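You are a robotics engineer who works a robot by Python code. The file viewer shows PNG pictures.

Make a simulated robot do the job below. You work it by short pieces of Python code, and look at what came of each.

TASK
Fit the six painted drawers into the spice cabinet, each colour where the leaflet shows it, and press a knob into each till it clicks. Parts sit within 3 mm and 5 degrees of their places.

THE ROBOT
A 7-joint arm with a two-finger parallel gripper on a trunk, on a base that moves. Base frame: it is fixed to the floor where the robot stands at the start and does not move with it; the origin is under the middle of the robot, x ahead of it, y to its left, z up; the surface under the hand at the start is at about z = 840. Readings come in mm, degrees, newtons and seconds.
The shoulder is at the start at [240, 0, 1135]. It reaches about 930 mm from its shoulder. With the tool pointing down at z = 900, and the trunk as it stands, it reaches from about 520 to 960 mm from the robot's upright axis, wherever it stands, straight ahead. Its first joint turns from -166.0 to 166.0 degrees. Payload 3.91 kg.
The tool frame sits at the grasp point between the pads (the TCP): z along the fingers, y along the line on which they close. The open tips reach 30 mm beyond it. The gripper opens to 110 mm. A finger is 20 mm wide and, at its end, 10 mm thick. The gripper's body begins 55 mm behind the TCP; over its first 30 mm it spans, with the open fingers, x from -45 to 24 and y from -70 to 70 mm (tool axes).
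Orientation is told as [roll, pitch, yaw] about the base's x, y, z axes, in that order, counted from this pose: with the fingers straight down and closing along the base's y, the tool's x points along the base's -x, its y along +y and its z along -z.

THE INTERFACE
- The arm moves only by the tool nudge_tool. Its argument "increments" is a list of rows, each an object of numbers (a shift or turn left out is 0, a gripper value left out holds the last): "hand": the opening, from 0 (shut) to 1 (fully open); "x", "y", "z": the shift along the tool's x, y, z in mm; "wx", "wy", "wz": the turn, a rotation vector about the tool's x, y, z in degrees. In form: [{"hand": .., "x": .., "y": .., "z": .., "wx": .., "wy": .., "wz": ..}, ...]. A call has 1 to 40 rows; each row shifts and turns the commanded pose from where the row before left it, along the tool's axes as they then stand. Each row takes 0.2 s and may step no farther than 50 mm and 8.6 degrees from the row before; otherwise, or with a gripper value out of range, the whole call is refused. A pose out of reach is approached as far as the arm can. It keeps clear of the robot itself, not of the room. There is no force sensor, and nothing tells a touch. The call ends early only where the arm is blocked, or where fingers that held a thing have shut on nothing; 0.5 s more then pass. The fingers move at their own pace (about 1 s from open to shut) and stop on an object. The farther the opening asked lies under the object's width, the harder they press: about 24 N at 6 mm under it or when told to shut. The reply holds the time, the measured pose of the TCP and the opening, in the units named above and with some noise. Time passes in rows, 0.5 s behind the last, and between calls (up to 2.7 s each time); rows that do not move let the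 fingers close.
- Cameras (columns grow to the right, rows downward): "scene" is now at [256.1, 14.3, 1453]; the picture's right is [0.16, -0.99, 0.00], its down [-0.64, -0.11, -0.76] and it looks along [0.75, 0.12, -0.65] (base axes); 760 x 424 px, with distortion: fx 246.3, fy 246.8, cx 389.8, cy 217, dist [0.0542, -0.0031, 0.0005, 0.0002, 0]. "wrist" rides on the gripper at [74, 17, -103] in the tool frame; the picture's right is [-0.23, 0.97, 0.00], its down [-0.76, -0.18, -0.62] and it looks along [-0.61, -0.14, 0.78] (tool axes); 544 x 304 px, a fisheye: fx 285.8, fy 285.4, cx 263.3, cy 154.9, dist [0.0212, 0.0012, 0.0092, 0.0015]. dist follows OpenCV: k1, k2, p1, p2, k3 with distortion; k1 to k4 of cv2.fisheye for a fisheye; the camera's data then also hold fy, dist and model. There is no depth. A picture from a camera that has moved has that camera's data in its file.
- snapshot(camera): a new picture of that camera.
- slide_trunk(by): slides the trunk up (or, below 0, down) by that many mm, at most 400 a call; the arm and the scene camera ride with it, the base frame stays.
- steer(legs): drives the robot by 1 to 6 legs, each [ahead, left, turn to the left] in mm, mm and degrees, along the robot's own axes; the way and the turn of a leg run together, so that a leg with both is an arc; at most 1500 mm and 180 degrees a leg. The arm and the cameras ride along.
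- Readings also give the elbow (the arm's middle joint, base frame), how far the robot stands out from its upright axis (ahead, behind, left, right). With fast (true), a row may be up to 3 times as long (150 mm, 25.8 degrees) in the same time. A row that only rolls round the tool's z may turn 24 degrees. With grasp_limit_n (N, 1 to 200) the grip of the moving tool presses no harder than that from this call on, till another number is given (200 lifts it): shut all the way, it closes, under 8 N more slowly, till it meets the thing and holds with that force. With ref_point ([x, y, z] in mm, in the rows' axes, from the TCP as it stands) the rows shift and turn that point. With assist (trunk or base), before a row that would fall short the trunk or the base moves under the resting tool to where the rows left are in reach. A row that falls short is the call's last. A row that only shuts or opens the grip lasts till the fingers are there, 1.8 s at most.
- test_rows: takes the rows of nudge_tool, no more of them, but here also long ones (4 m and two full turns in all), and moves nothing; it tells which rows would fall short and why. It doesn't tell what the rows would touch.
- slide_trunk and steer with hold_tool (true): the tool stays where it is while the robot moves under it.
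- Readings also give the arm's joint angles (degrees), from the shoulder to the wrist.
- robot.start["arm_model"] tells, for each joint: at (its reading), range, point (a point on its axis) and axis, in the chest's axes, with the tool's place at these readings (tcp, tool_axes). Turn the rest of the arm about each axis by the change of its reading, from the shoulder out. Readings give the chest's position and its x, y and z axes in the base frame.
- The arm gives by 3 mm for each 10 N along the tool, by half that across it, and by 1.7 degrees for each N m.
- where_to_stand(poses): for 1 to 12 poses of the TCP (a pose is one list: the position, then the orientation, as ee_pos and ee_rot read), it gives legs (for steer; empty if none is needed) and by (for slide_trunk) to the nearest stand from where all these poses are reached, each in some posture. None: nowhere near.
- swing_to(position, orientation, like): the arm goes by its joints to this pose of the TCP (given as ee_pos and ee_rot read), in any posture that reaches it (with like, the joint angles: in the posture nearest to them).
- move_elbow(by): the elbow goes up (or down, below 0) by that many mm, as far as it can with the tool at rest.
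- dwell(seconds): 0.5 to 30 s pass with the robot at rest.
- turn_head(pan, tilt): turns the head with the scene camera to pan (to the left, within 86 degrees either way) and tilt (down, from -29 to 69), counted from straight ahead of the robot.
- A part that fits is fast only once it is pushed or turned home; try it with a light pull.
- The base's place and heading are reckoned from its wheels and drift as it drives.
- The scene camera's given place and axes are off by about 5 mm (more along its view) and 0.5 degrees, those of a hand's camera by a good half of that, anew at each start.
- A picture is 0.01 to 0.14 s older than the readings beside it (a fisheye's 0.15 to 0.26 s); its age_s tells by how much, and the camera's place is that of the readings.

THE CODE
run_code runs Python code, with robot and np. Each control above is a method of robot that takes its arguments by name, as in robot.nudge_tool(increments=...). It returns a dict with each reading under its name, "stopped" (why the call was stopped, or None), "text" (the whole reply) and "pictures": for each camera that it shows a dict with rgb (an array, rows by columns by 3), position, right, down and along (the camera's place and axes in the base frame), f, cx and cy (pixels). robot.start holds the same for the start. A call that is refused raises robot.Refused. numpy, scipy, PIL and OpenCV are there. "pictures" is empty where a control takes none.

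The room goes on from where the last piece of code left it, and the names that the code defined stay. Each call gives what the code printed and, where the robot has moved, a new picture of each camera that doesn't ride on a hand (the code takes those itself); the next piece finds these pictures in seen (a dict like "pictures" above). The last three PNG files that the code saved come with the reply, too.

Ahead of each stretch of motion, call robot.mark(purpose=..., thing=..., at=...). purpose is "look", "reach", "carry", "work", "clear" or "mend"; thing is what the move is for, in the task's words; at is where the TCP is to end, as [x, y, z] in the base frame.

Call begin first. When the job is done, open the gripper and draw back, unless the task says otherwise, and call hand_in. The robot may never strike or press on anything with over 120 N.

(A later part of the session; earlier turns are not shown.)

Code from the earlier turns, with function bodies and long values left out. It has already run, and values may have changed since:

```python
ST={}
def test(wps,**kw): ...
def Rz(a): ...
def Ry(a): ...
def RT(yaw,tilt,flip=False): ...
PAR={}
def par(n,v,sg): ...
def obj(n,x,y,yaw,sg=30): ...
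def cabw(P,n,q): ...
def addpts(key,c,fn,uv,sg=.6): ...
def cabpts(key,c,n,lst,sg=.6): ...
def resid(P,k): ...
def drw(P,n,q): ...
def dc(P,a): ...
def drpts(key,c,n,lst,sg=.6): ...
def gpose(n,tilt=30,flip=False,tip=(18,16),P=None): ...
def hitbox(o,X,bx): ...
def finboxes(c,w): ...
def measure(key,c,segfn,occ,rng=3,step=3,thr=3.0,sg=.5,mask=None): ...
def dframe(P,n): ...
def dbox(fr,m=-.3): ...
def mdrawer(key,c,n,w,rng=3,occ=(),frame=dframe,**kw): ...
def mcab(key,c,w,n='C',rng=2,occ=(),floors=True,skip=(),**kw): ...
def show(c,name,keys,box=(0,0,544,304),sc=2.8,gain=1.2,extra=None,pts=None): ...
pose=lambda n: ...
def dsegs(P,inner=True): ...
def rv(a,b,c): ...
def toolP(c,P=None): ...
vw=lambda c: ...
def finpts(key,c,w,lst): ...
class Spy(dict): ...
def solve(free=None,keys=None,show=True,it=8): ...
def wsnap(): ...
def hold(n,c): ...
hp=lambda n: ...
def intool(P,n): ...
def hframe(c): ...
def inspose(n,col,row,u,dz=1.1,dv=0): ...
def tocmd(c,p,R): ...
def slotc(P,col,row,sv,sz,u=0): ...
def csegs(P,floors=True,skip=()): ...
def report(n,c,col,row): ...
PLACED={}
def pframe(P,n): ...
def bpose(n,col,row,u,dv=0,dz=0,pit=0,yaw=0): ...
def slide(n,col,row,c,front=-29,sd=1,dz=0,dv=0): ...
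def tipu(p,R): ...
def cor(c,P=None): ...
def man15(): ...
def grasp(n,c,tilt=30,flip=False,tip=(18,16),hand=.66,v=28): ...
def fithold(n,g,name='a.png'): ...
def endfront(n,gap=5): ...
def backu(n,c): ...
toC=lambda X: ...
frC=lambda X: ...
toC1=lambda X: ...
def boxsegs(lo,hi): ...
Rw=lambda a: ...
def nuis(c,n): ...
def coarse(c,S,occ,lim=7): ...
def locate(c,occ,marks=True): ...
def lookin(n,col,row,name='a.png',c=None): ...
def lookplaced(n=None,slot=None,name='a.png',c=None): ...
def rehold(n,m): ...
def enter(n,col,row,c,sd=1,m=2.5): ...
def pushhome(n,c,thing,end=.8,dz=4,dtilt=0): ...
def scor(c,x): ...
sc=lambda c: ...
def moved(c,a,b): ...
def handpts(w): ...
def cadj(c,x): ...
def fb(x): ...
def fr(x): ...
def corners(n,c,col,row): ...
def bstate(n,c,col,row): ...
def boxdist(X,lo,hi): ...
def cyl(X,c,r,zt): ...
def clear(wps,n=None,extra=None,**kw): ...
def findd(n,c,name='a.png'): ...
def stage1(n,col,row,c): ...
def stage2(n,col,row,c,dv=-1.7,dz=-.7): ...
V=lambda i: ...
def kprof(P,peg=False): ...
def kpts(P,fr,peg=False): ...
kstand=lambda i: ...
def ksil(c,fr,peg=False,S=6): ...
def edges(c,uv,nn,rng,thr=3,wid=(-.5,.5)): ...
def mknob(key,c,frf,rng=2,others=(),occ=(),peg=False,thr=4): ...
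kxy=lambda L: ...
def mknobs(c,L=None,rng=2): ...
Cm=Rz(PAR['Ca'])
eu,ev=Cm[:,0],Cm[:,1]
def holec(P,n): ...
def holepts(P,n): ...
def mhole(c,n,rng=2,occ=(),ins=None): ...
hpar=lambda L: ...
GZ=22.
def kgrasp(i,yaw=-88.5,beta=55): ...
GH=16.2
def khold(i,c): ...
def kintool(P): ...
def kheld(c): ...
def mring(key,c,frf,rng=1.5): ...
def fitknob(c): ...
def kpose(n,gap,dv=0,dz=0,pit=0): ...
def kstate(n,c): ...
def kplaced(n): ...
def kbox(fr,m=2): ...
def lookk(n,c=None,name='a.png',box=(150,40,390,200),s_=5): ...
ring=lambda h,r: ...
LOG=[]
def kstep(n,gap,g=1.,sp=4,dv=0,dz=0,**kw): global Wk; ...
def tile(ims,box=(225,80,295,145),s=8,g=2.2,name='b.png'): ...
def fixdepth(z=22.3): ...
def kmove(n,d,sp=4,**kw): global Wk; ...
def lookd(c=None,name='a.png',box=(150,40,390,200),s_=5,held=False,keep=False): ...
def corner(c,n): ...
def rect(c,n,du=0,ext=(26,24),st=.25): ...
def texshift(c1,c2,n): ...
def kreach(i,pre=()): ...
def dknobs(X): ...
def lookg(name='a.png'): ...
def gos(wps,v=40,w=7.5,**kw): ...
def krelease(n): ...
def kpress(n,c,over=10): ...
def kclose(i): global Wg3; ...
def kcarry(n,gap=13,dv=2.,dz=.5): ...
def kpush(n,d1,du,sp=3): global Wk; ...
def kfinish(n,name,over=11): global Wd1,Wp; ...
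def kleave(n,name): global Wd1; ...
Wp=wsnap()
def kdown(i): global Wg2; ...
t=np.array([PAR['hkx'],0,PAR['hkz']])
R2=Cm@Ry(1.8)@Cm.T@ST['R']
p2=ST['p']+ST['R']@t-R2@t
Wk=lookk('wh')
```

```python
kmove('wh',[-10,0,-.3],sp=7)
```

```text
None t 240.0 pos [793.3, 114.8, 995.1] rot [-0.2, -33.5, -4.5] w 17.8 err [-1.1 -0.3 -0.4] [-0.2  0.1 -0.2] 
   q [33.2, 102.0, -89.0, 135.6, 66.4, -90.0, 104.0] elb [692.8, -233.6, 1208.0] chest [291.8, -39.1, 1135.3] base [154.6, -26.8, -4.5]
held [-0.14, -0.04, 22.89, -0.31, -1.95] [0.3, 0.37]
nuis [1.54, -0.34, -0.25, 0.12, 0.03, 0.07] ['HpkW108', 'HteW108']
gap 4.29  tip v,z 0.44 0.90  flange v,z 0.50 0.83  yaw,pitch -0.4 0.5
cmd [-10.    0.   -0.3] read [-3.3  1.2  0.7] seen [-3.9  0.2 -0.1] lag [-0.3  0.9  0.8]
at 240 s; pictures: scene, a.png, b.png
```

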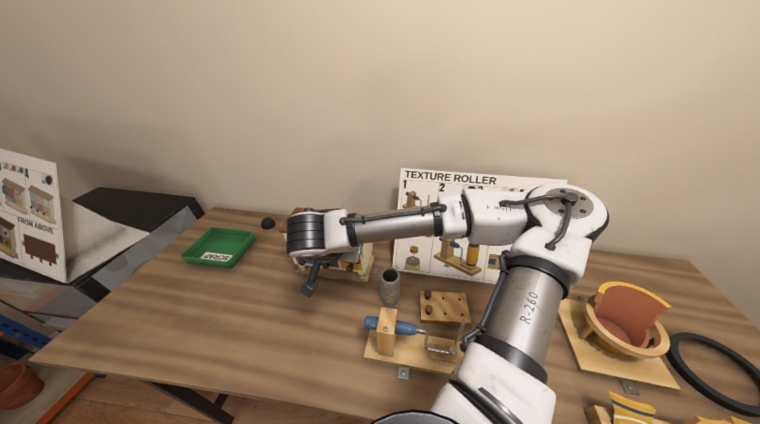

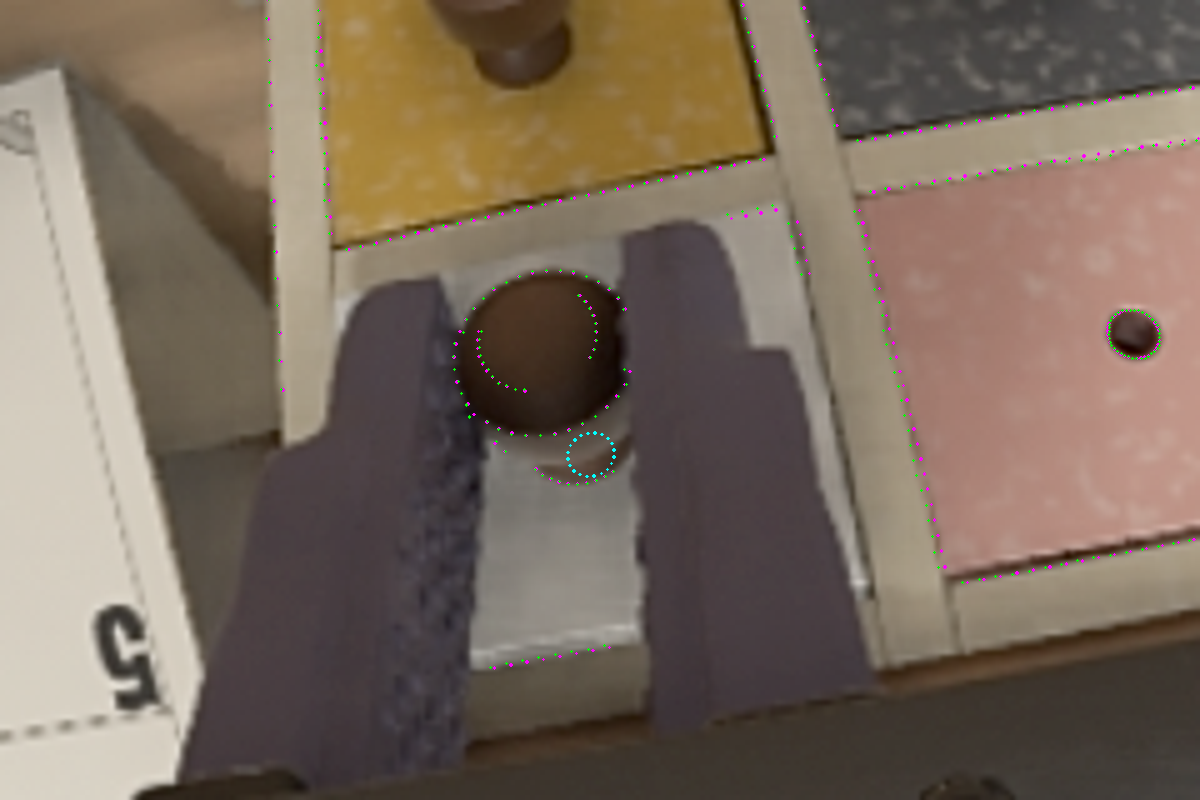

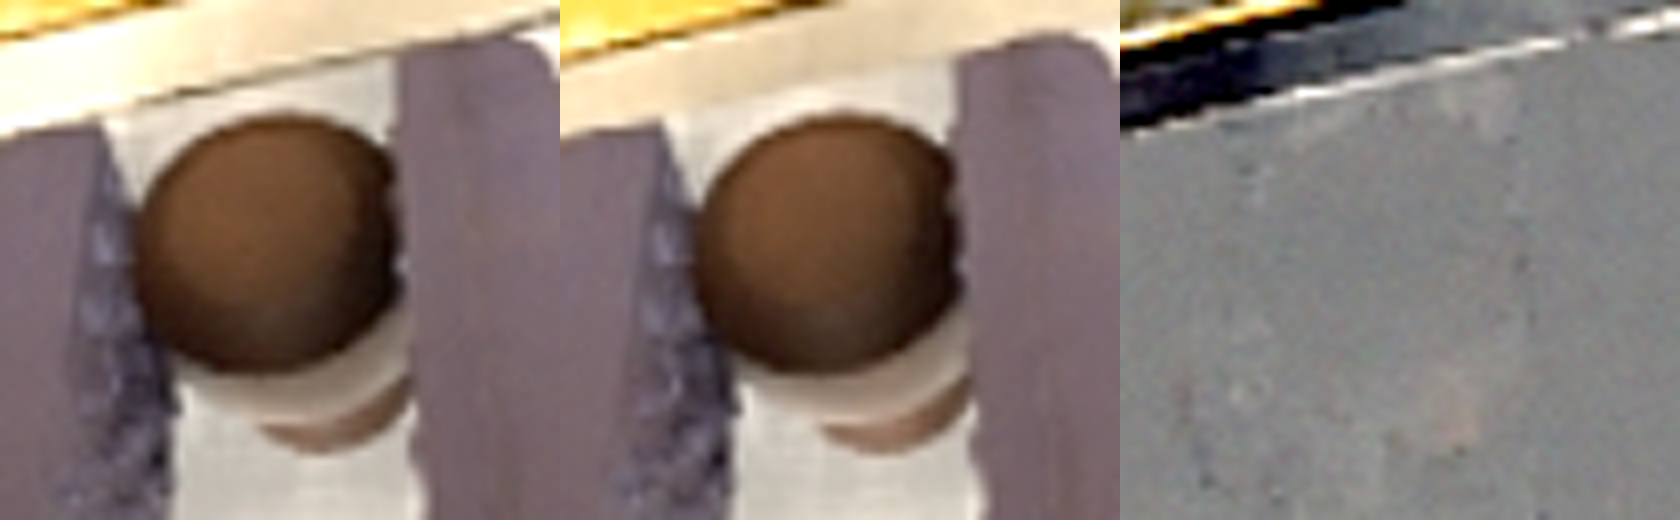

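```python
kfinish('wh','white',11.5)
if corner(Wp,'wh')[0]>-23.9: kleave('wh','white')
```

```text
corner [-8.7  0.6  0. ] [-0.3  0.9  0.9]
None t 244.4 pos [779.5, 115.3, 994.1] rot [-0.2, -32.4, -3.9] w 0.1 err [-11.4   1.3  -1.4] [-0.1  1.2  0.4] 
   q [33.4, 102.0, -88.6, 137.0, 67.9, -90.3, 104.7] elb [688.9, -235.8, 1211.7] chest [289.9, -39.3, 1133.6] base [154.4, -26.8, -4.5]
corner [-22.96, 0.2, -0.75] lag [10.1  0.   1.1]
None t 245.7 pos [766.4, 115.7, 993.8] rot [-0.1, -33.5, -4.2] w 29.9 err [-0.6 -0.2 -1.7] [-0.1  0.1  0.1] 
   q [32.9, 102.6, -88.6, 139.6, 67.2, -91.5, 108.0] elb [692.4, -229.9, 1214.8] chest [290.6, -38.0, 1133.3] base [154.5, -26.8, -4.5]
ye gap 0.63 n 68 rms 0.40
ch gap 0.24 n 62 rms 0.47
bl gap -0.14 n 85 rms 0.41
wh gap 0.19 n 28 rms 0.74
nuis [1.53, -0.97, -0.07, 0.23, 0.04, -0.06] ['HpkW110', 'HteW110']
ncc 0.46 dv 3.35 dz -0.13  => du -0.44 [-178.   17.   67.] 16.0
at 246 s; pictures: scene, a.png
```

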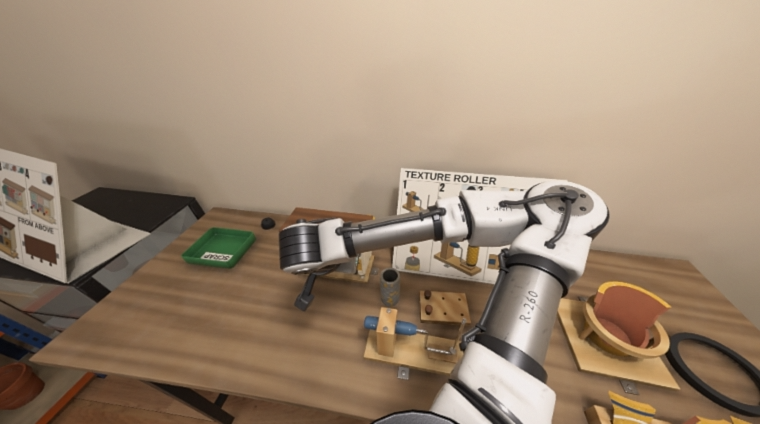

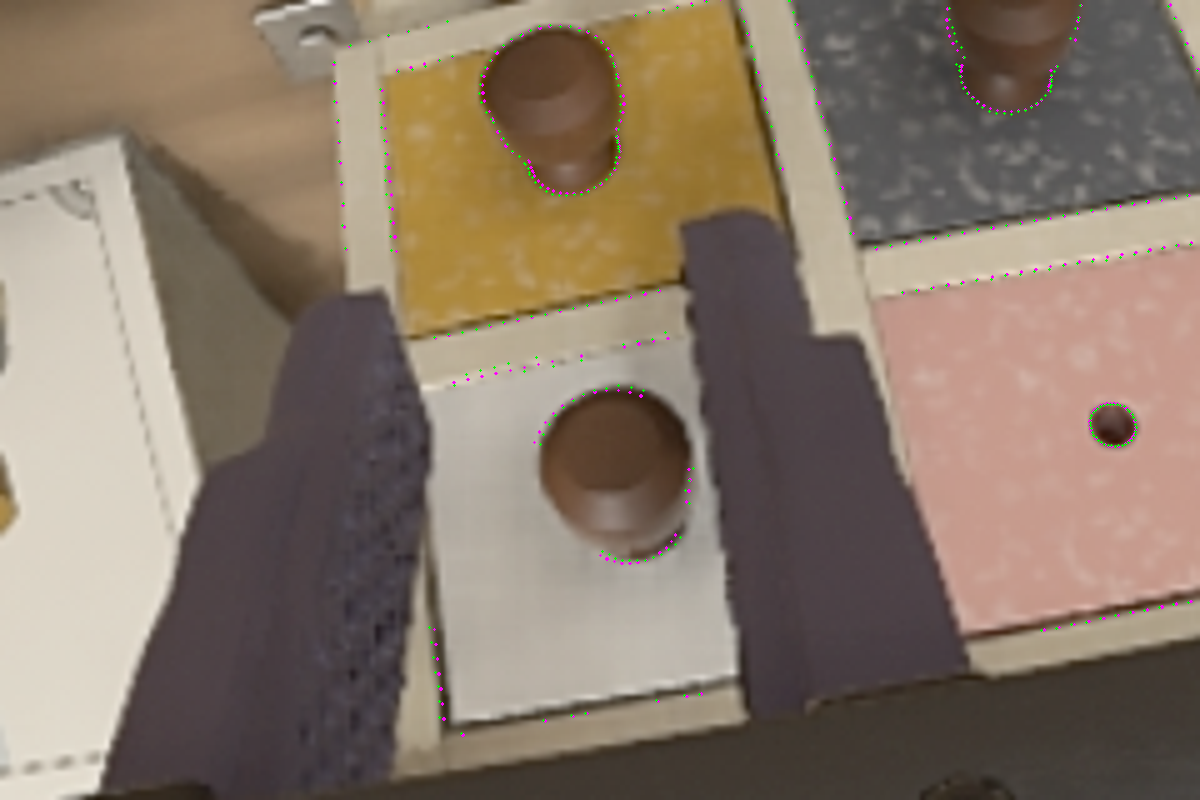

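```python
PAR['pwhv']+=1.4
wp=kreach(0,[]);wp[0]=([752,55,1045],RT(-35,5),.27);clear(wp);test(wp);clear(wp+[(*kgrasp(0),.235)])
```

```text
{'cab': (35, '0/44'), 'sleeve': (61, '4/44'), 'rod': (22, '43/44'), 'post': (48, '23/44'), 'table': (55, '43/44'), 'leaf2': (91, '43/44'), 'pot': (94, '43/44'), 'handle': (36, '43/44'), 'cap': (111, '43/44'), 'knobs': (13, '0/44')} cab [35, 36, 38, 40, 42, 44, 56, 76, 97, 121, 146, 155, 165, 175, 172]
19 rows
{'cab': (35, '0/47'), 'sleeve': (61, '4/47'), 'rod': (18, '46/47'), 'post': (48, '22/47'), 'table': (21, '46/47'), 'leaf2': (75, '46/47'), 'pot': (93, '44/47'), 'handle': (36, '42/47'), 'cap': (83, '46/47'), 'knobs': (13, '0/47')} cab [35, 36, 38, 40, 42, 44, 58, 78, 100, 124, 148, 157, 166, 176, 169, 160]
at 246 s; pictures: scene
```

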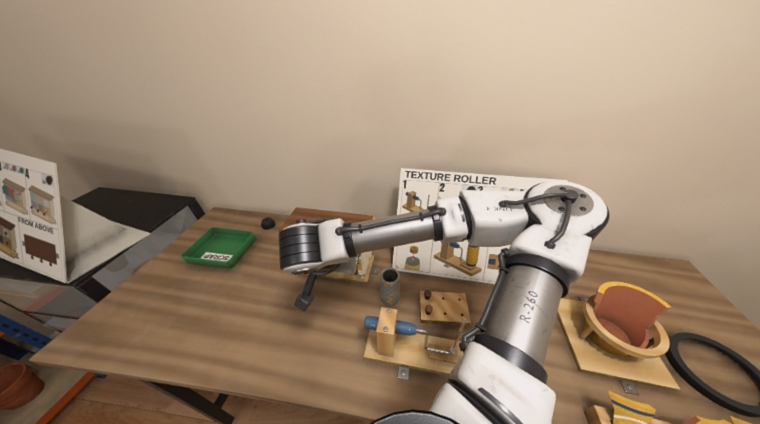

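```python
KY={0:-80,3:-86}
def kgrasp(i,yaw=None,beta=55):
    R=RT(KY.get(i,-88.5) if yaw is None else yaw,-beta);return np.array([PAR['k%dx'%i],PAR['k%dy'%i],PAR['Kzb']+GH])-GZ*R[:,2],R
p,R=kgrasp(0)
wp=[([752,55,1040],RT(-33,5),.27),([752,-85,1025],RT(-60,-28)),(p+[6,-23,72],RT(-78,-52)),(p+[2,-12,34],R,None,25)]
clear(wp+[(*kgrasp(0),.235)]);test(wp+[(*kgrasp(0),.235)])
robot.mark(purpose='reach',thing='knob',at=kgrasp(0)[0].round().tolist())
gos(wp,v=44,w=8)
Wg=lookg()
```

```text
{'cab': (35, '0/44'), 'sleeve': (58, '23/44'), 'rod': (28, '43/44'), 'post': (42, '22/44'), 'table': (21, '43/44'), 'leaf2': (66, '43/44'), 'pot': (99, '41/44'), 'handle': (36, '43/44'), 'cap': (81, '43/44'), 'knobs': (13, '0/44')} cab [35, 37, 38, 40, 43, 45, 60, 80, 101, 126, 140, 153, 168, 165, 157]
19 rows
None t 249.6 pos [743.4, -126.1, 919.2] rot [0.1, 55.1, -79.7] w 29.9 err [-1.9  0.2 -1.4] [ 0.1 -0.   0.2] 
   q [85.5, 61.2, -85.1, 111.5, 118.8, -92.7, 105.5] elb [425.3, -361.8, 961.7] chest [290.7, -38.1, 1132.8] base [154.6, -26.8, -4.5]
nuis [1.75, 0.27, -0.19, -0.03, -0.12, 0.23] {'K0W111': (38, 0.26), 'K3W111': (30, 0.45)}
at 250 s; pictures: scene, a.png
```

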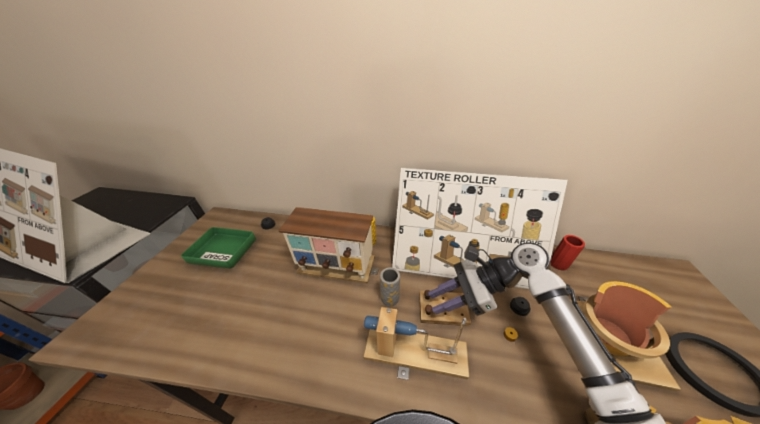

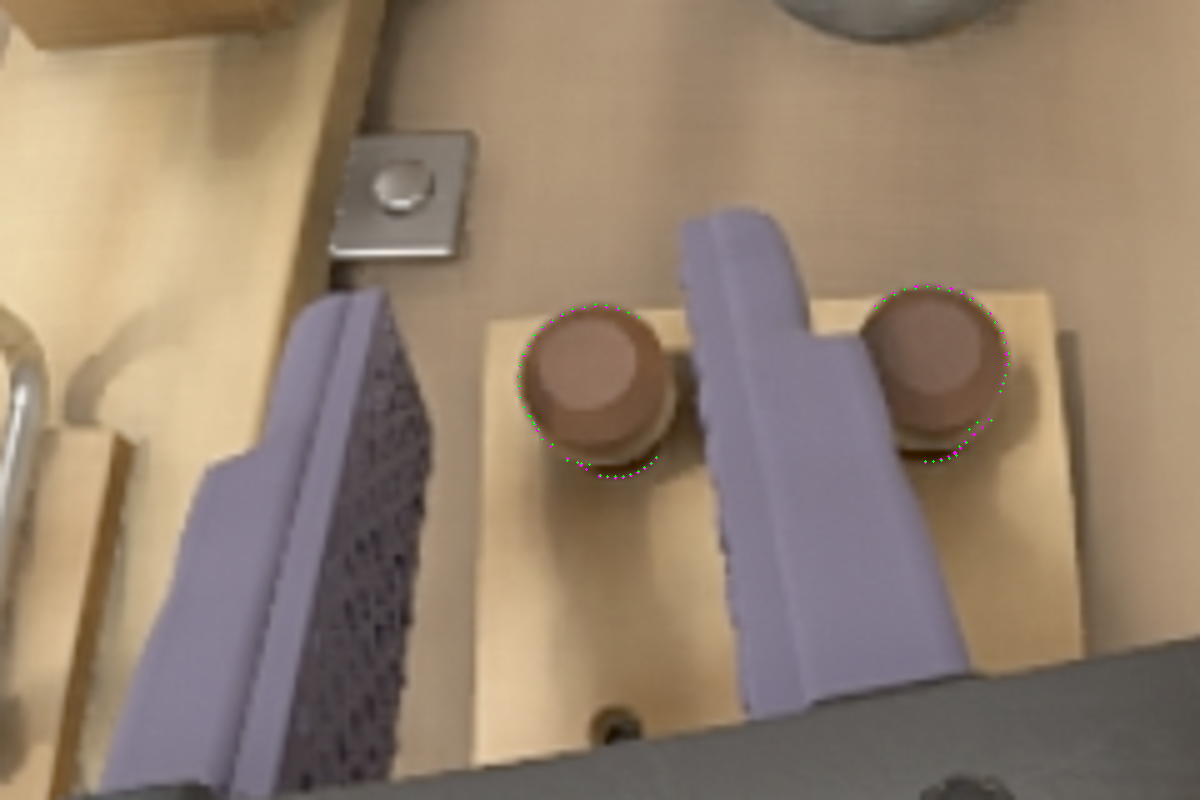

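```python
def kcarry(n,gap=13,dv=1.2,dz=.8):
    p,R=kpose(n,gap,dv,dz);p0=ST['p'];Rg=ST['R'];zt=1020+20*PLACED[n][1]
    return [(p0+[0,0,14],Rg,None,7),(p0+[2 if p0[0]<760 else -2,-1,45],Rg,None,22),([760,p0[1]+32,1000],RT(-66,-36)),([760,25,zt],RT(-35,0)),(p-eu*26+[0,0,18],Cm@Ry(6)@Cm.T@Rz(-5)@R),(p-eu*10,R,None,22),(p,R,None,10)]
e=kdown(0)
if abs(e[0])<1.3 and np.linalg.norm(e)<3:
    kclose(0);wp=kcarry('pk',15);clear(wp,extra=kpts(PAR,kintool(PAR),True));test(wp)
```

```text
None t 250.9 pos [741.4, -115.4, 887.9] rot [0.1, 55.0, -80.2] w 25.7 err [-2.6 -0.8 -0.9] [ 0.  -0.2  0.1] 
   q [86.5, 58.4, -88.6, 111.6, 114.9, -91.1, 104.1] elb [417.8, -351.4, 947.8] chest [290.7, -38.1, 1132.8] base [154.6, -26.8, -4.5]
nuis [2.02, 1.74, -0.82, -0.03, -0.16, 0.35] {'K0W112': (38, 0.28), 'K3W112': (52, 0.61)}
[-0.36, 0.0, 21.83, 0.0, 0.0] [-0.2  0.3  0.2]
None t 251.9 pos [741.4, -115.4, 888.0] rot [0.1, 55.0, -80.2] w 17.2 err [-2.6 -0.8 -0.8] [ 0.  -0.2  0.1] 
   q [86.5, 58.4, -88.6, 111.6, 114.9, -91.1, 104.1] elb [417.8, -351.4, 947.8] chest [290.7, -38.1, 1132.8] base [154.6, -26.8, -4.5]
held [0.1, 0.04, 21.97, -0.1, 0.24] [0.33, 0.3]
{'cab': (6, '47/48'), 'sleeve': (41, '18/48'), 'rod': (29, '0/48'), 'post': (49, '15/48'), 'table': (14, '0/48'), 'leaf2': (69, '0/48'), 'pot': (101, '0/48'), 'handle': (50, '0/48'), 'cap': (85, '0/48'), 'knobs': (15, '37/48')} cab [162, 162, 150, 139, 126, 104, 85, 76, 69, 54, 43, 37, 36, 34, 34, 18]
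22 rows
at 252 s; pictures: scene, b.png, a.png
```

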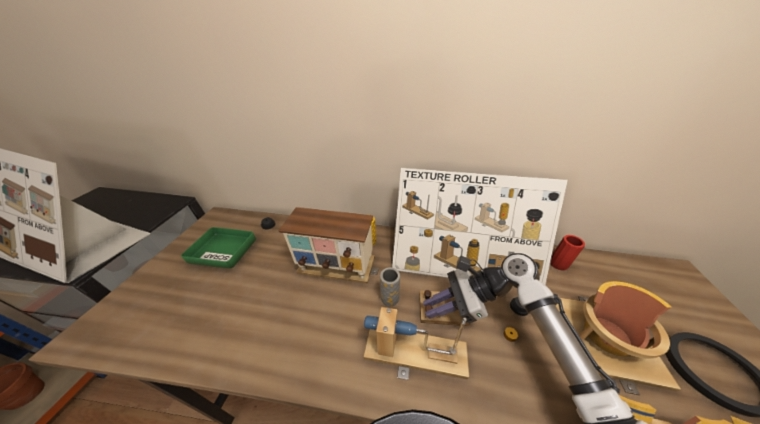

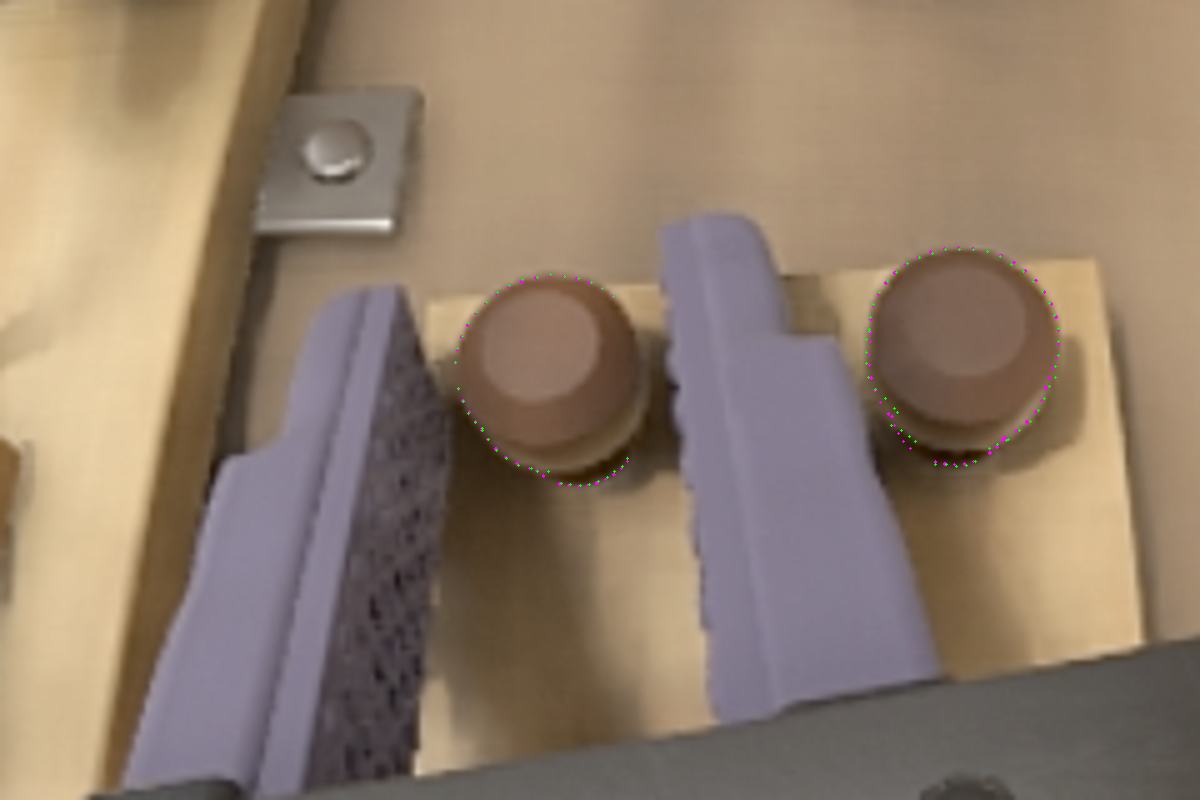

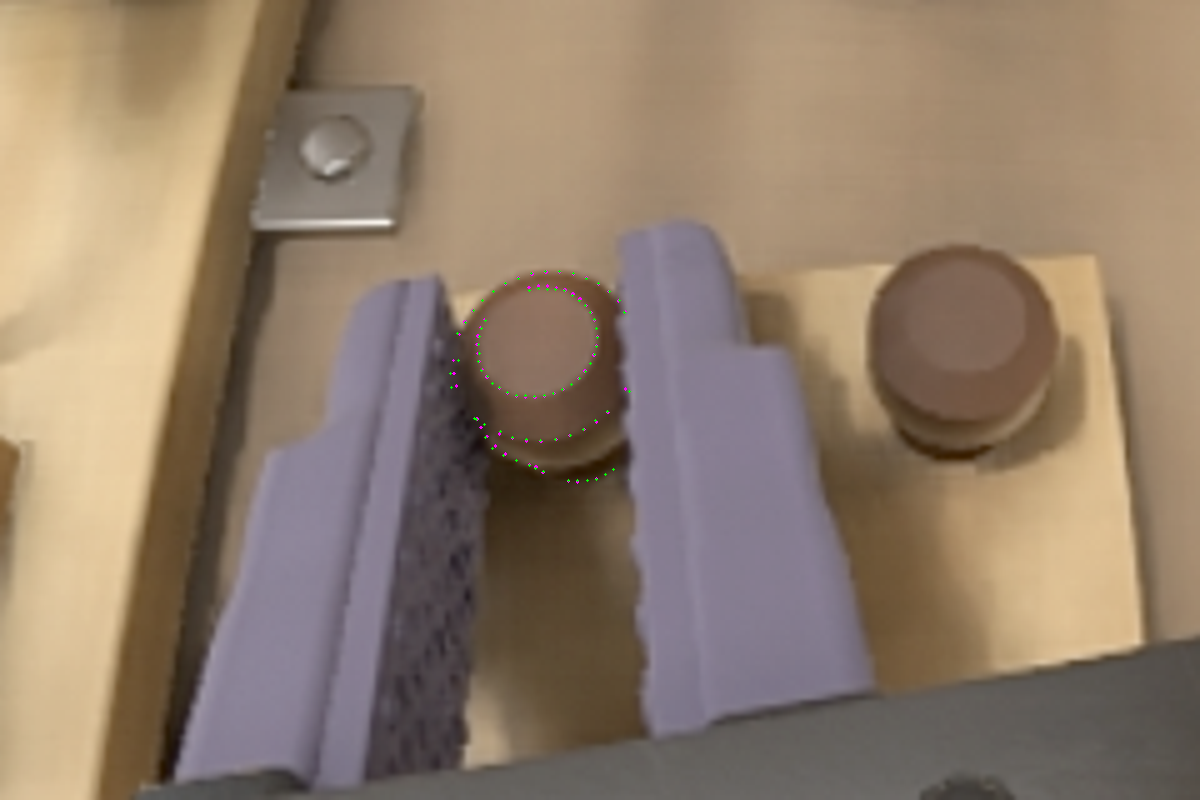

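```python
def kcarry(n,gap=13,dv=1.2,dz=.8):
    p,R=kpose(n,gap,dv,dz);p0=ST['p'];Rg=ST['R'];zt=1020+22*PLACED[n][1]
    return [(p0+[0,0,14],Rg,None,7),(p0+[2 if p0[0]<760 else -2,-1,45],Rg,None,22),([760,p0[1]+32,1000],RT(-66,-36)),([757,25,zt],RT(-35,0)),(p-eu*28+[0,0,26],Cm@Ry(6)@Cm.T@Rz(-5)@R),(p-eu*10,R,None,22),(p,R,None,10)]
fixdepth(22.6);par('hkz',22.6,.05);par('hkx',PAR['hkx'],2);par('hka',0,1)
wp=kcarry('pk',15);clear(wp,extra=kpts(PAR,kintool(PAR),True))
robot.mark(purpose='carry',thing='knob for the pink drawer',at=kpose('pk',0)[0].round().tolist())
gos(wp,v=44,w=8)
Wk=lookk('pk');print('lag',Cm.T@(ST['p']-toolP(Wk)[0]))
show(Wk,'c.png',[],(245,115,295,155),16,gain=1.5,pts=holepts(PAR,'pk'))
_=lookd(Wk,'b.png',(100,0,410,170),4,held=True)
```

```text
{'cab': (6, '47/48'), 'sleeve': (41, '18/48'), 'rod': (29, '0/48'), 'post': (49, '16/48'), 'table': (14, '0/48'), 'leaf2': (69, '0/48'), 'pot': (101, '0/48'), 'handle': (50, '0/48'), 'cap': (85, '0/48'), 'knobs': (20, '37/48')} cab [162, 162, 150, 139, 126, 104, 86, 78, 70, 57, 46, 40, 38, 37, 36, 19]
None t 256.6 pos [787.1, 180.4, 992.0] rot [-0.1, -35.4, -4.4] w 17.2 err [-1.9 -1.  -1.9] [-0.1 -0.1 -0.1] 
   q [20.5, 104.2, -92.3, 130.5, 66.2, -91.6, 111.5] elb [722.0, -163.6, 1223.3] chest [290.7, -38.0, 1133.6] base [154.6, -26.8, -4.5]
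held [-0.31, 0.03, 22.59, 0.15, -0.72] [0.35, 0.44]
nuis [0.78, 0.1, -0.14, 0.12, 0.07, -0.01] ['HteW114']
gap 15.65  tip v,z 0.13 -0.61  flange v,z 0.11 -0.74  yaw,pitch 0.1 1.0
lag [0.7 1.2 1.9]
ye gap 0.24 n 79 rms 0.21
ch gap 0.15 n 68 rms 0.50
bl gap 0.07 n 71 rms 0.47
wh gap 0.17 n 66 rms 0.29
nuis [0.78, 0.1, -0.14, 0.12, 0.07, -0.01] ['HteW114']
at 257 s; pictures: scene, a.png, c.png, b.png
```

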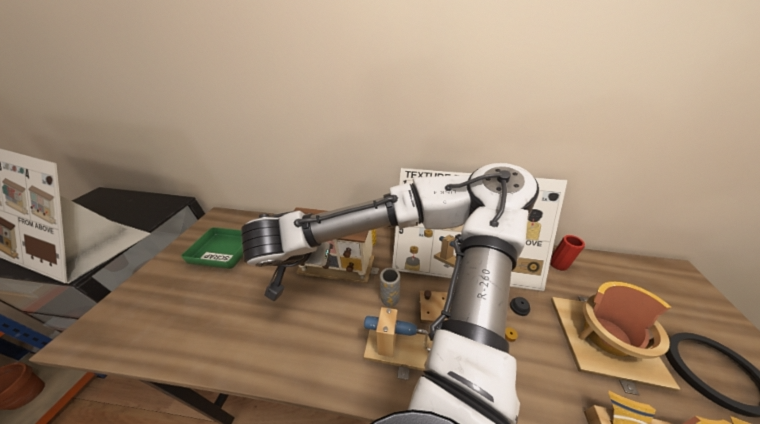

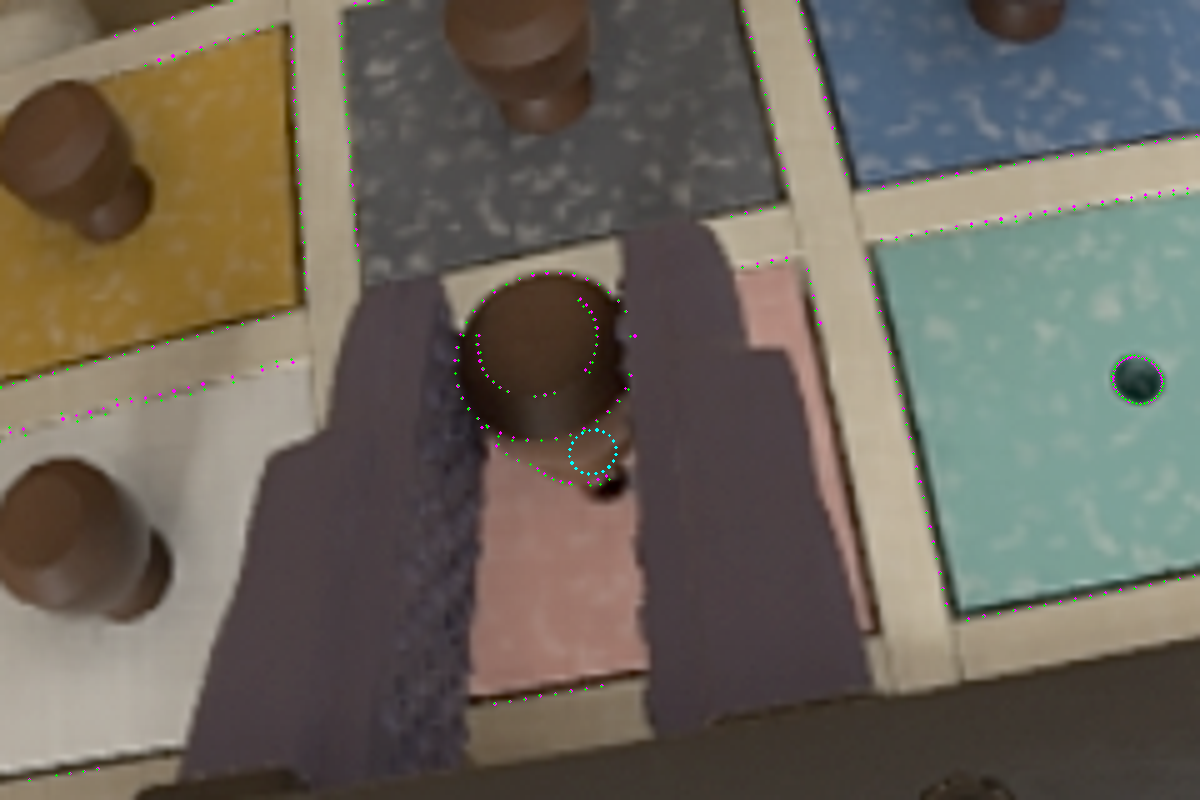

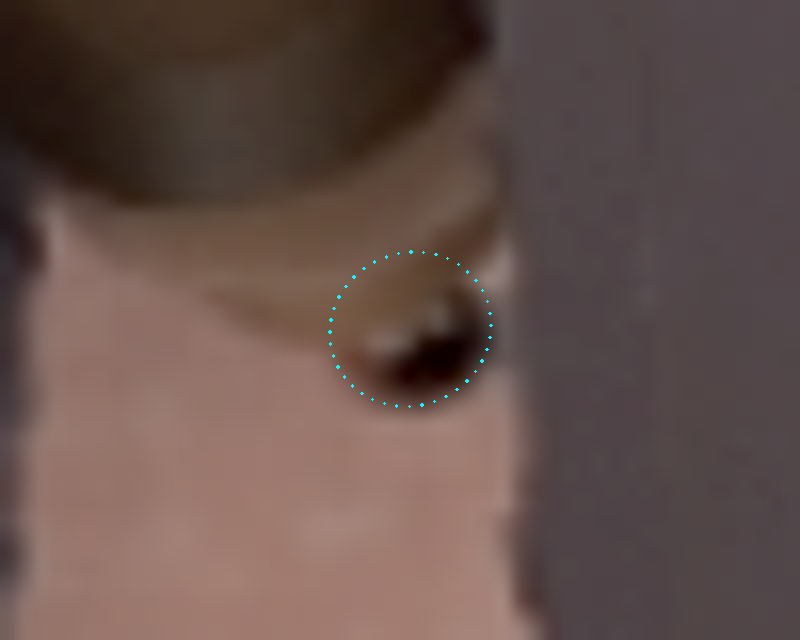

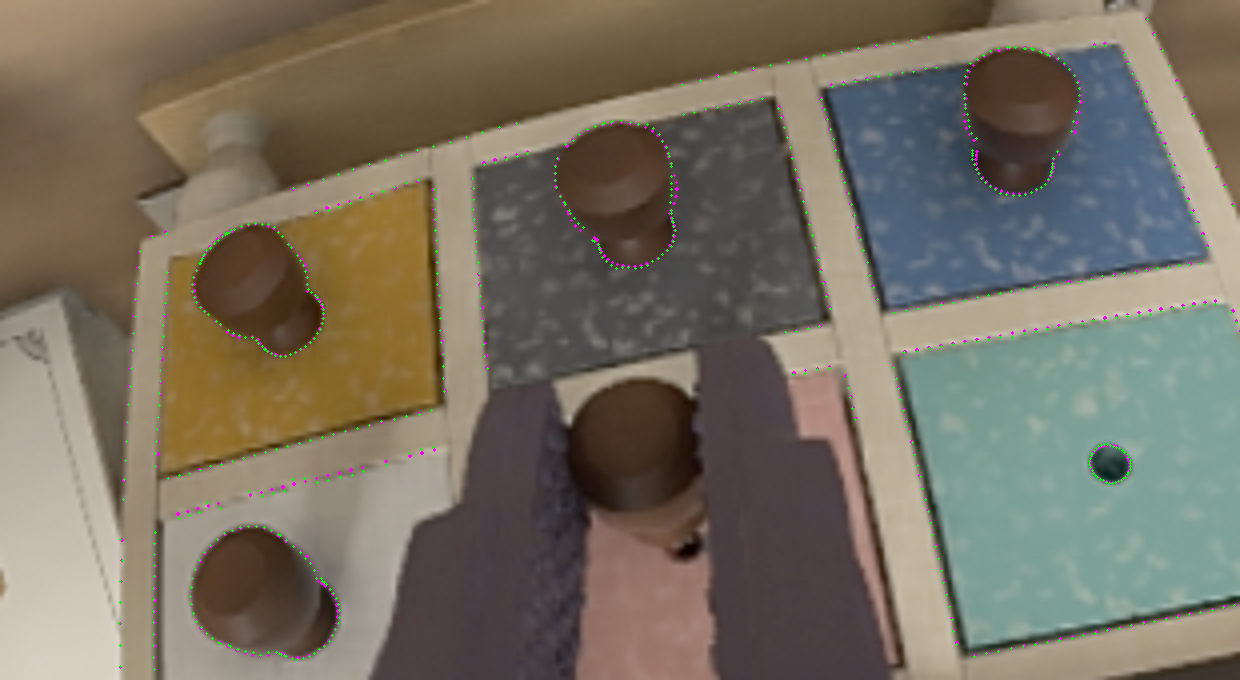

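```python
Wpre=Wk
robot.mark(purpose='work',thing='knob of the pink drawer',at=(ST['p']+eu*15.5).round().tolist())
kmove('pk',[3.5,0,.6],sp=4)
```

```text
None t 257.7 pos [789.8, 179.8, 993.6] rot [0.0, -35.4, -4.4] w 17.2 err [-2.7 -1.3 -0.9] [-0.  -0.1 -0. ] 
   q [20.7, 104.2, -92.2, 130.1, 66.2, -91.4, 110.9] elb [719.4, -164.7, 1221.1] chest [290.7, -38.1, 1133.6] base [154.6, -26.8, -4.5]
held [-0.28, 0.04, 22.59, -0.14, -0.69] [0.33, 0.4]
nuis [1.42, 0.11, -0.73, 0.12, 0.07, -0.03] ['HteW115']
gap 12.19  tip v,z -0.57 0.45  flange v,z -0.54 0.32  yaw,pitch -0.2 0.9
cmd [3.5 0.  0.6] read [ 2.7 -0.4  1.6] seen [ 3.5 -0.6  1.1] lag [0.7 1.8 1.4]
at 258 s; pictures: scene, a.png, b.png
```

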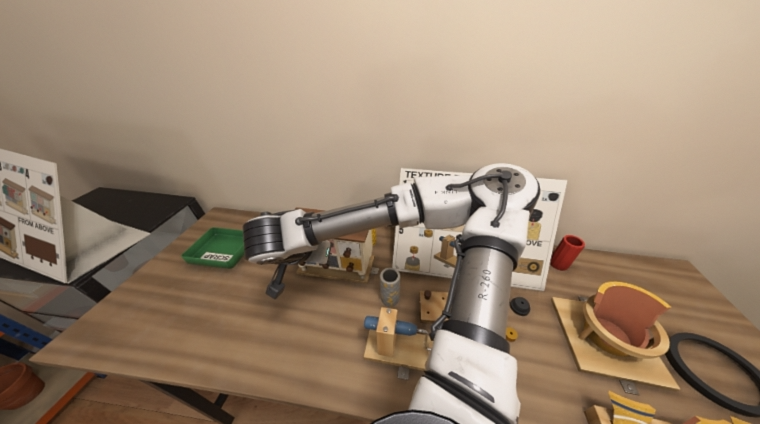

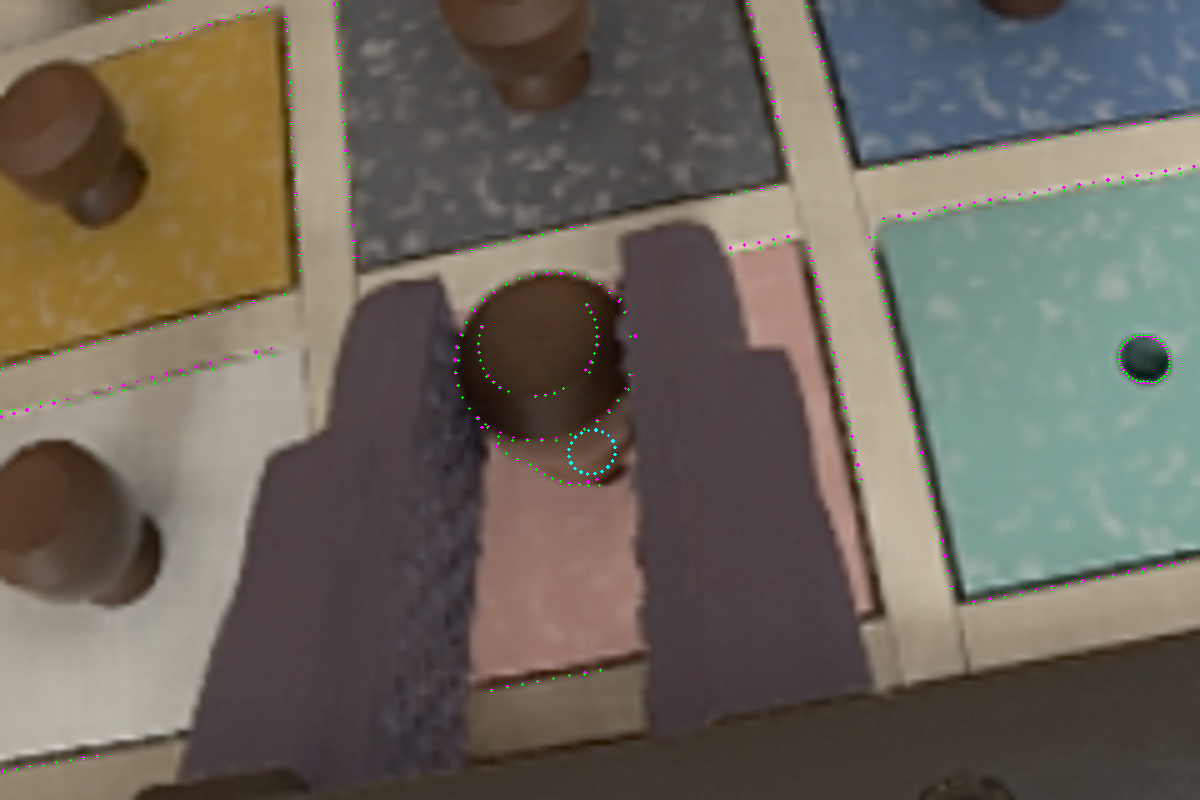

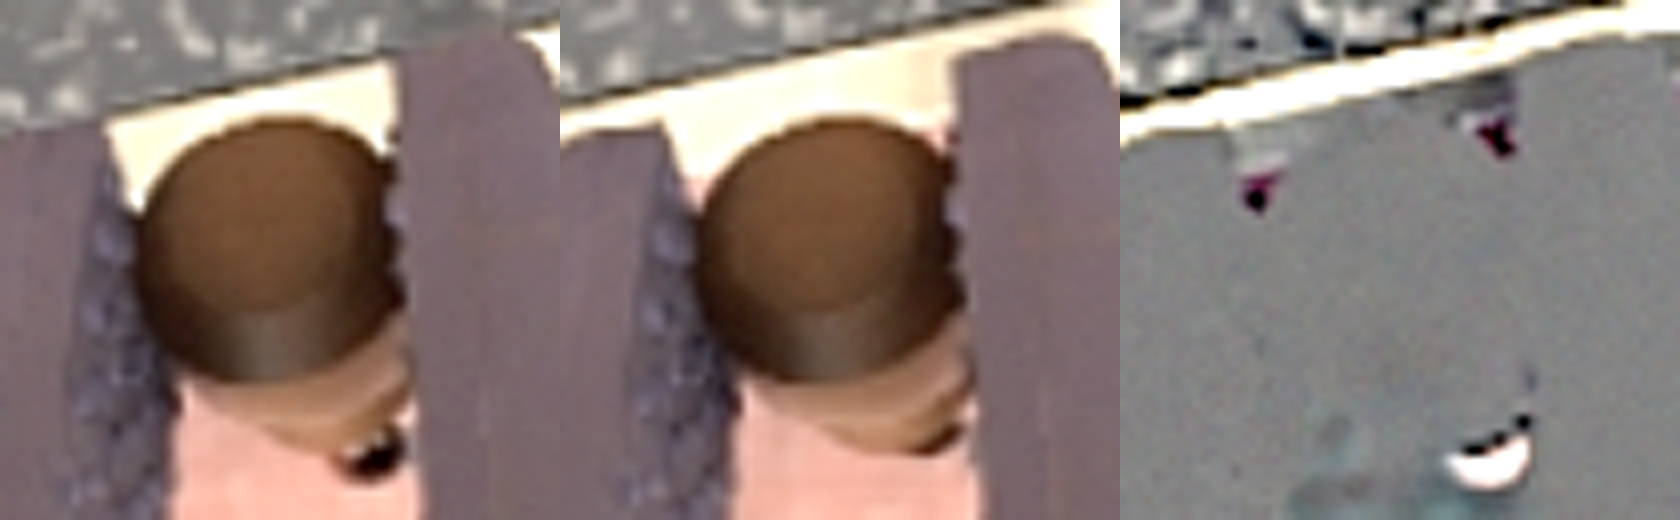

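```python
kpush('pk',[1.2,.7,-.3],7.5)
```

```text
None t 259.2 pos [796.2, 179.3, 992.9] rot [-0.2, -35.0, -4.3] w 17.4 err [-5.  -1.8 -1.3] [-0.1  0.4 -0. ] 
   q [20.7, 103.9, -92.2, 128.9, 66.3, -91.0, 109.6] elb [721.3, -163.8, 1223.6] chest [290.2, -38.2, 1133.6] base [154.5, -26.8, -4.5]
held [-0.2, 0.02, 22.59, -0.5, -2.14] [0.37, 0.39]
nuis [1.11, 0.4, 0.02, 0.07, 0.04, 0.0] ['HteW116']
gap 6.52  tip v,z 0.41 0.71  flange v,z 0.49 0.43  yaw,pitch -0.6 2.0
seen [ 5.8  1.2 -0.1] lag [3.5 1.2 1.1]
at 259 s; pictures: scene, a.png, b.png
```

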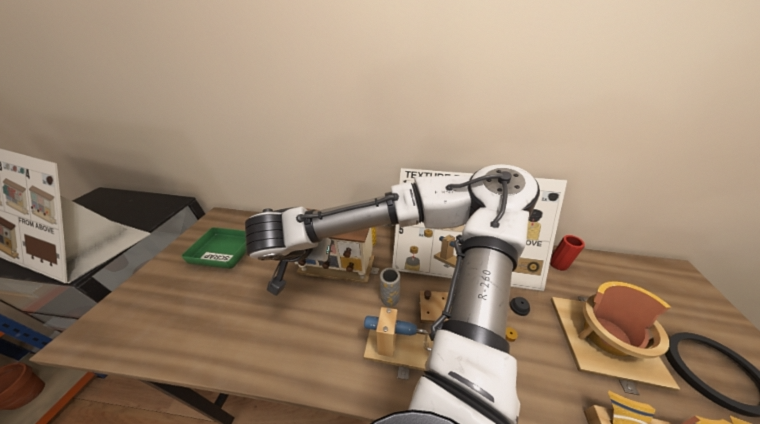

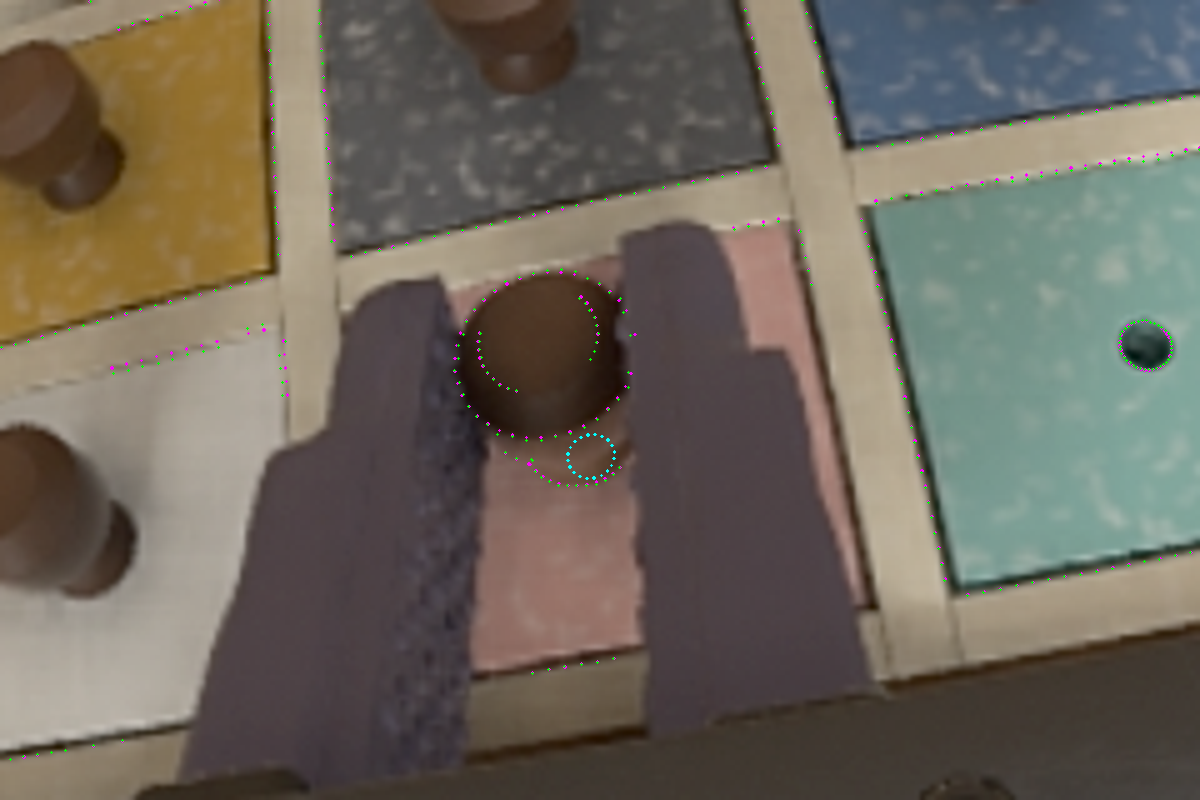

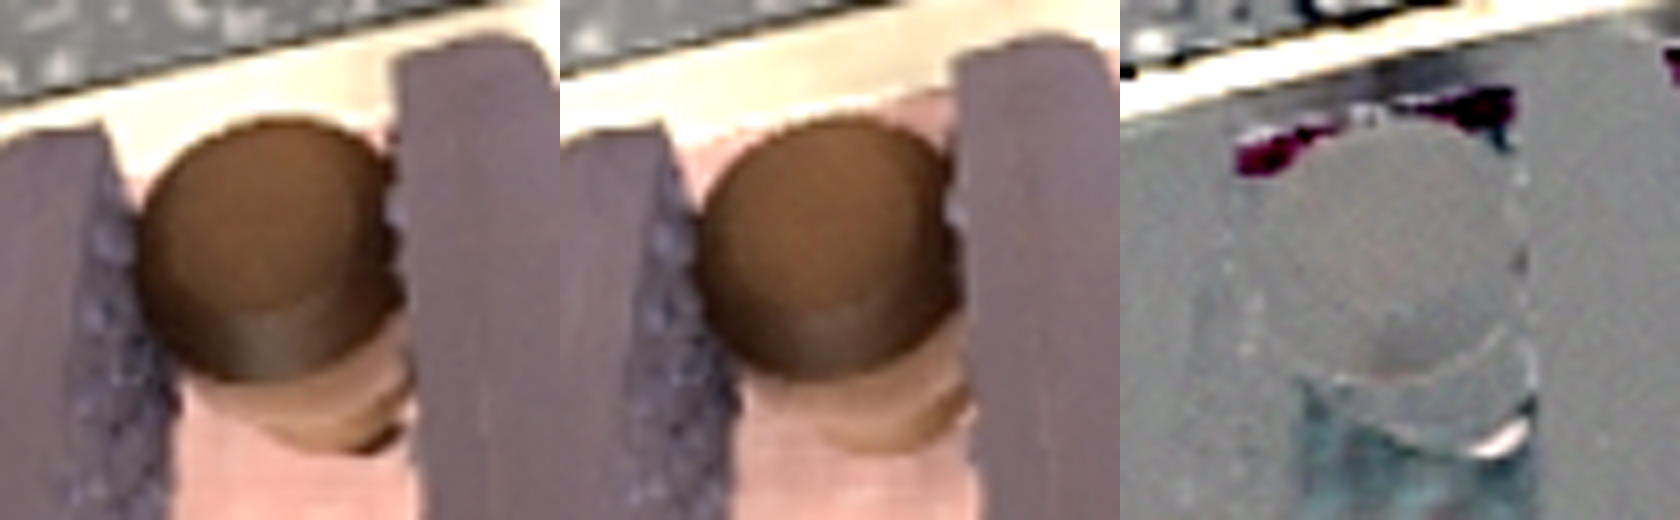

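```python
kmove('pk',[8.5,0,.4],sp=3)
```

```text
None t 260.7 pos [801.4, 180.7, 993.5] rot [-0.1, -34.5, -4.3] w 17.4 err [-8.3  0.2 -1.1] [-0.   0.8  0. ] 
   q [21.1, 103.6, -92.1, 127.9, 66.5, -90.5, 108.2] elb [721.9, -165.7, 1216.9] chest [289.2, -38.5, 1135.1] base [154.5, -26.8, -4.5]
held [-0.24, 0.03, 22.6, -0.53, -2.03] [0.39, 0.4]
nuis [0.92, -0.52, -0.44, 0.04, 0.04, -0.02] ['HteW117']
gap 1.33  tip v,z 0.52 0.82  flange v,z 0.59 0.61  yaw,pitch -0.5 1.5
cmd [8.5 0.  0.4] read [5.1 1.8 0.6] seen [5.3 0.  0.4] lag [6.8 1.2 1.1]
at 261 s; pictures: scene, a.png, b.png
```

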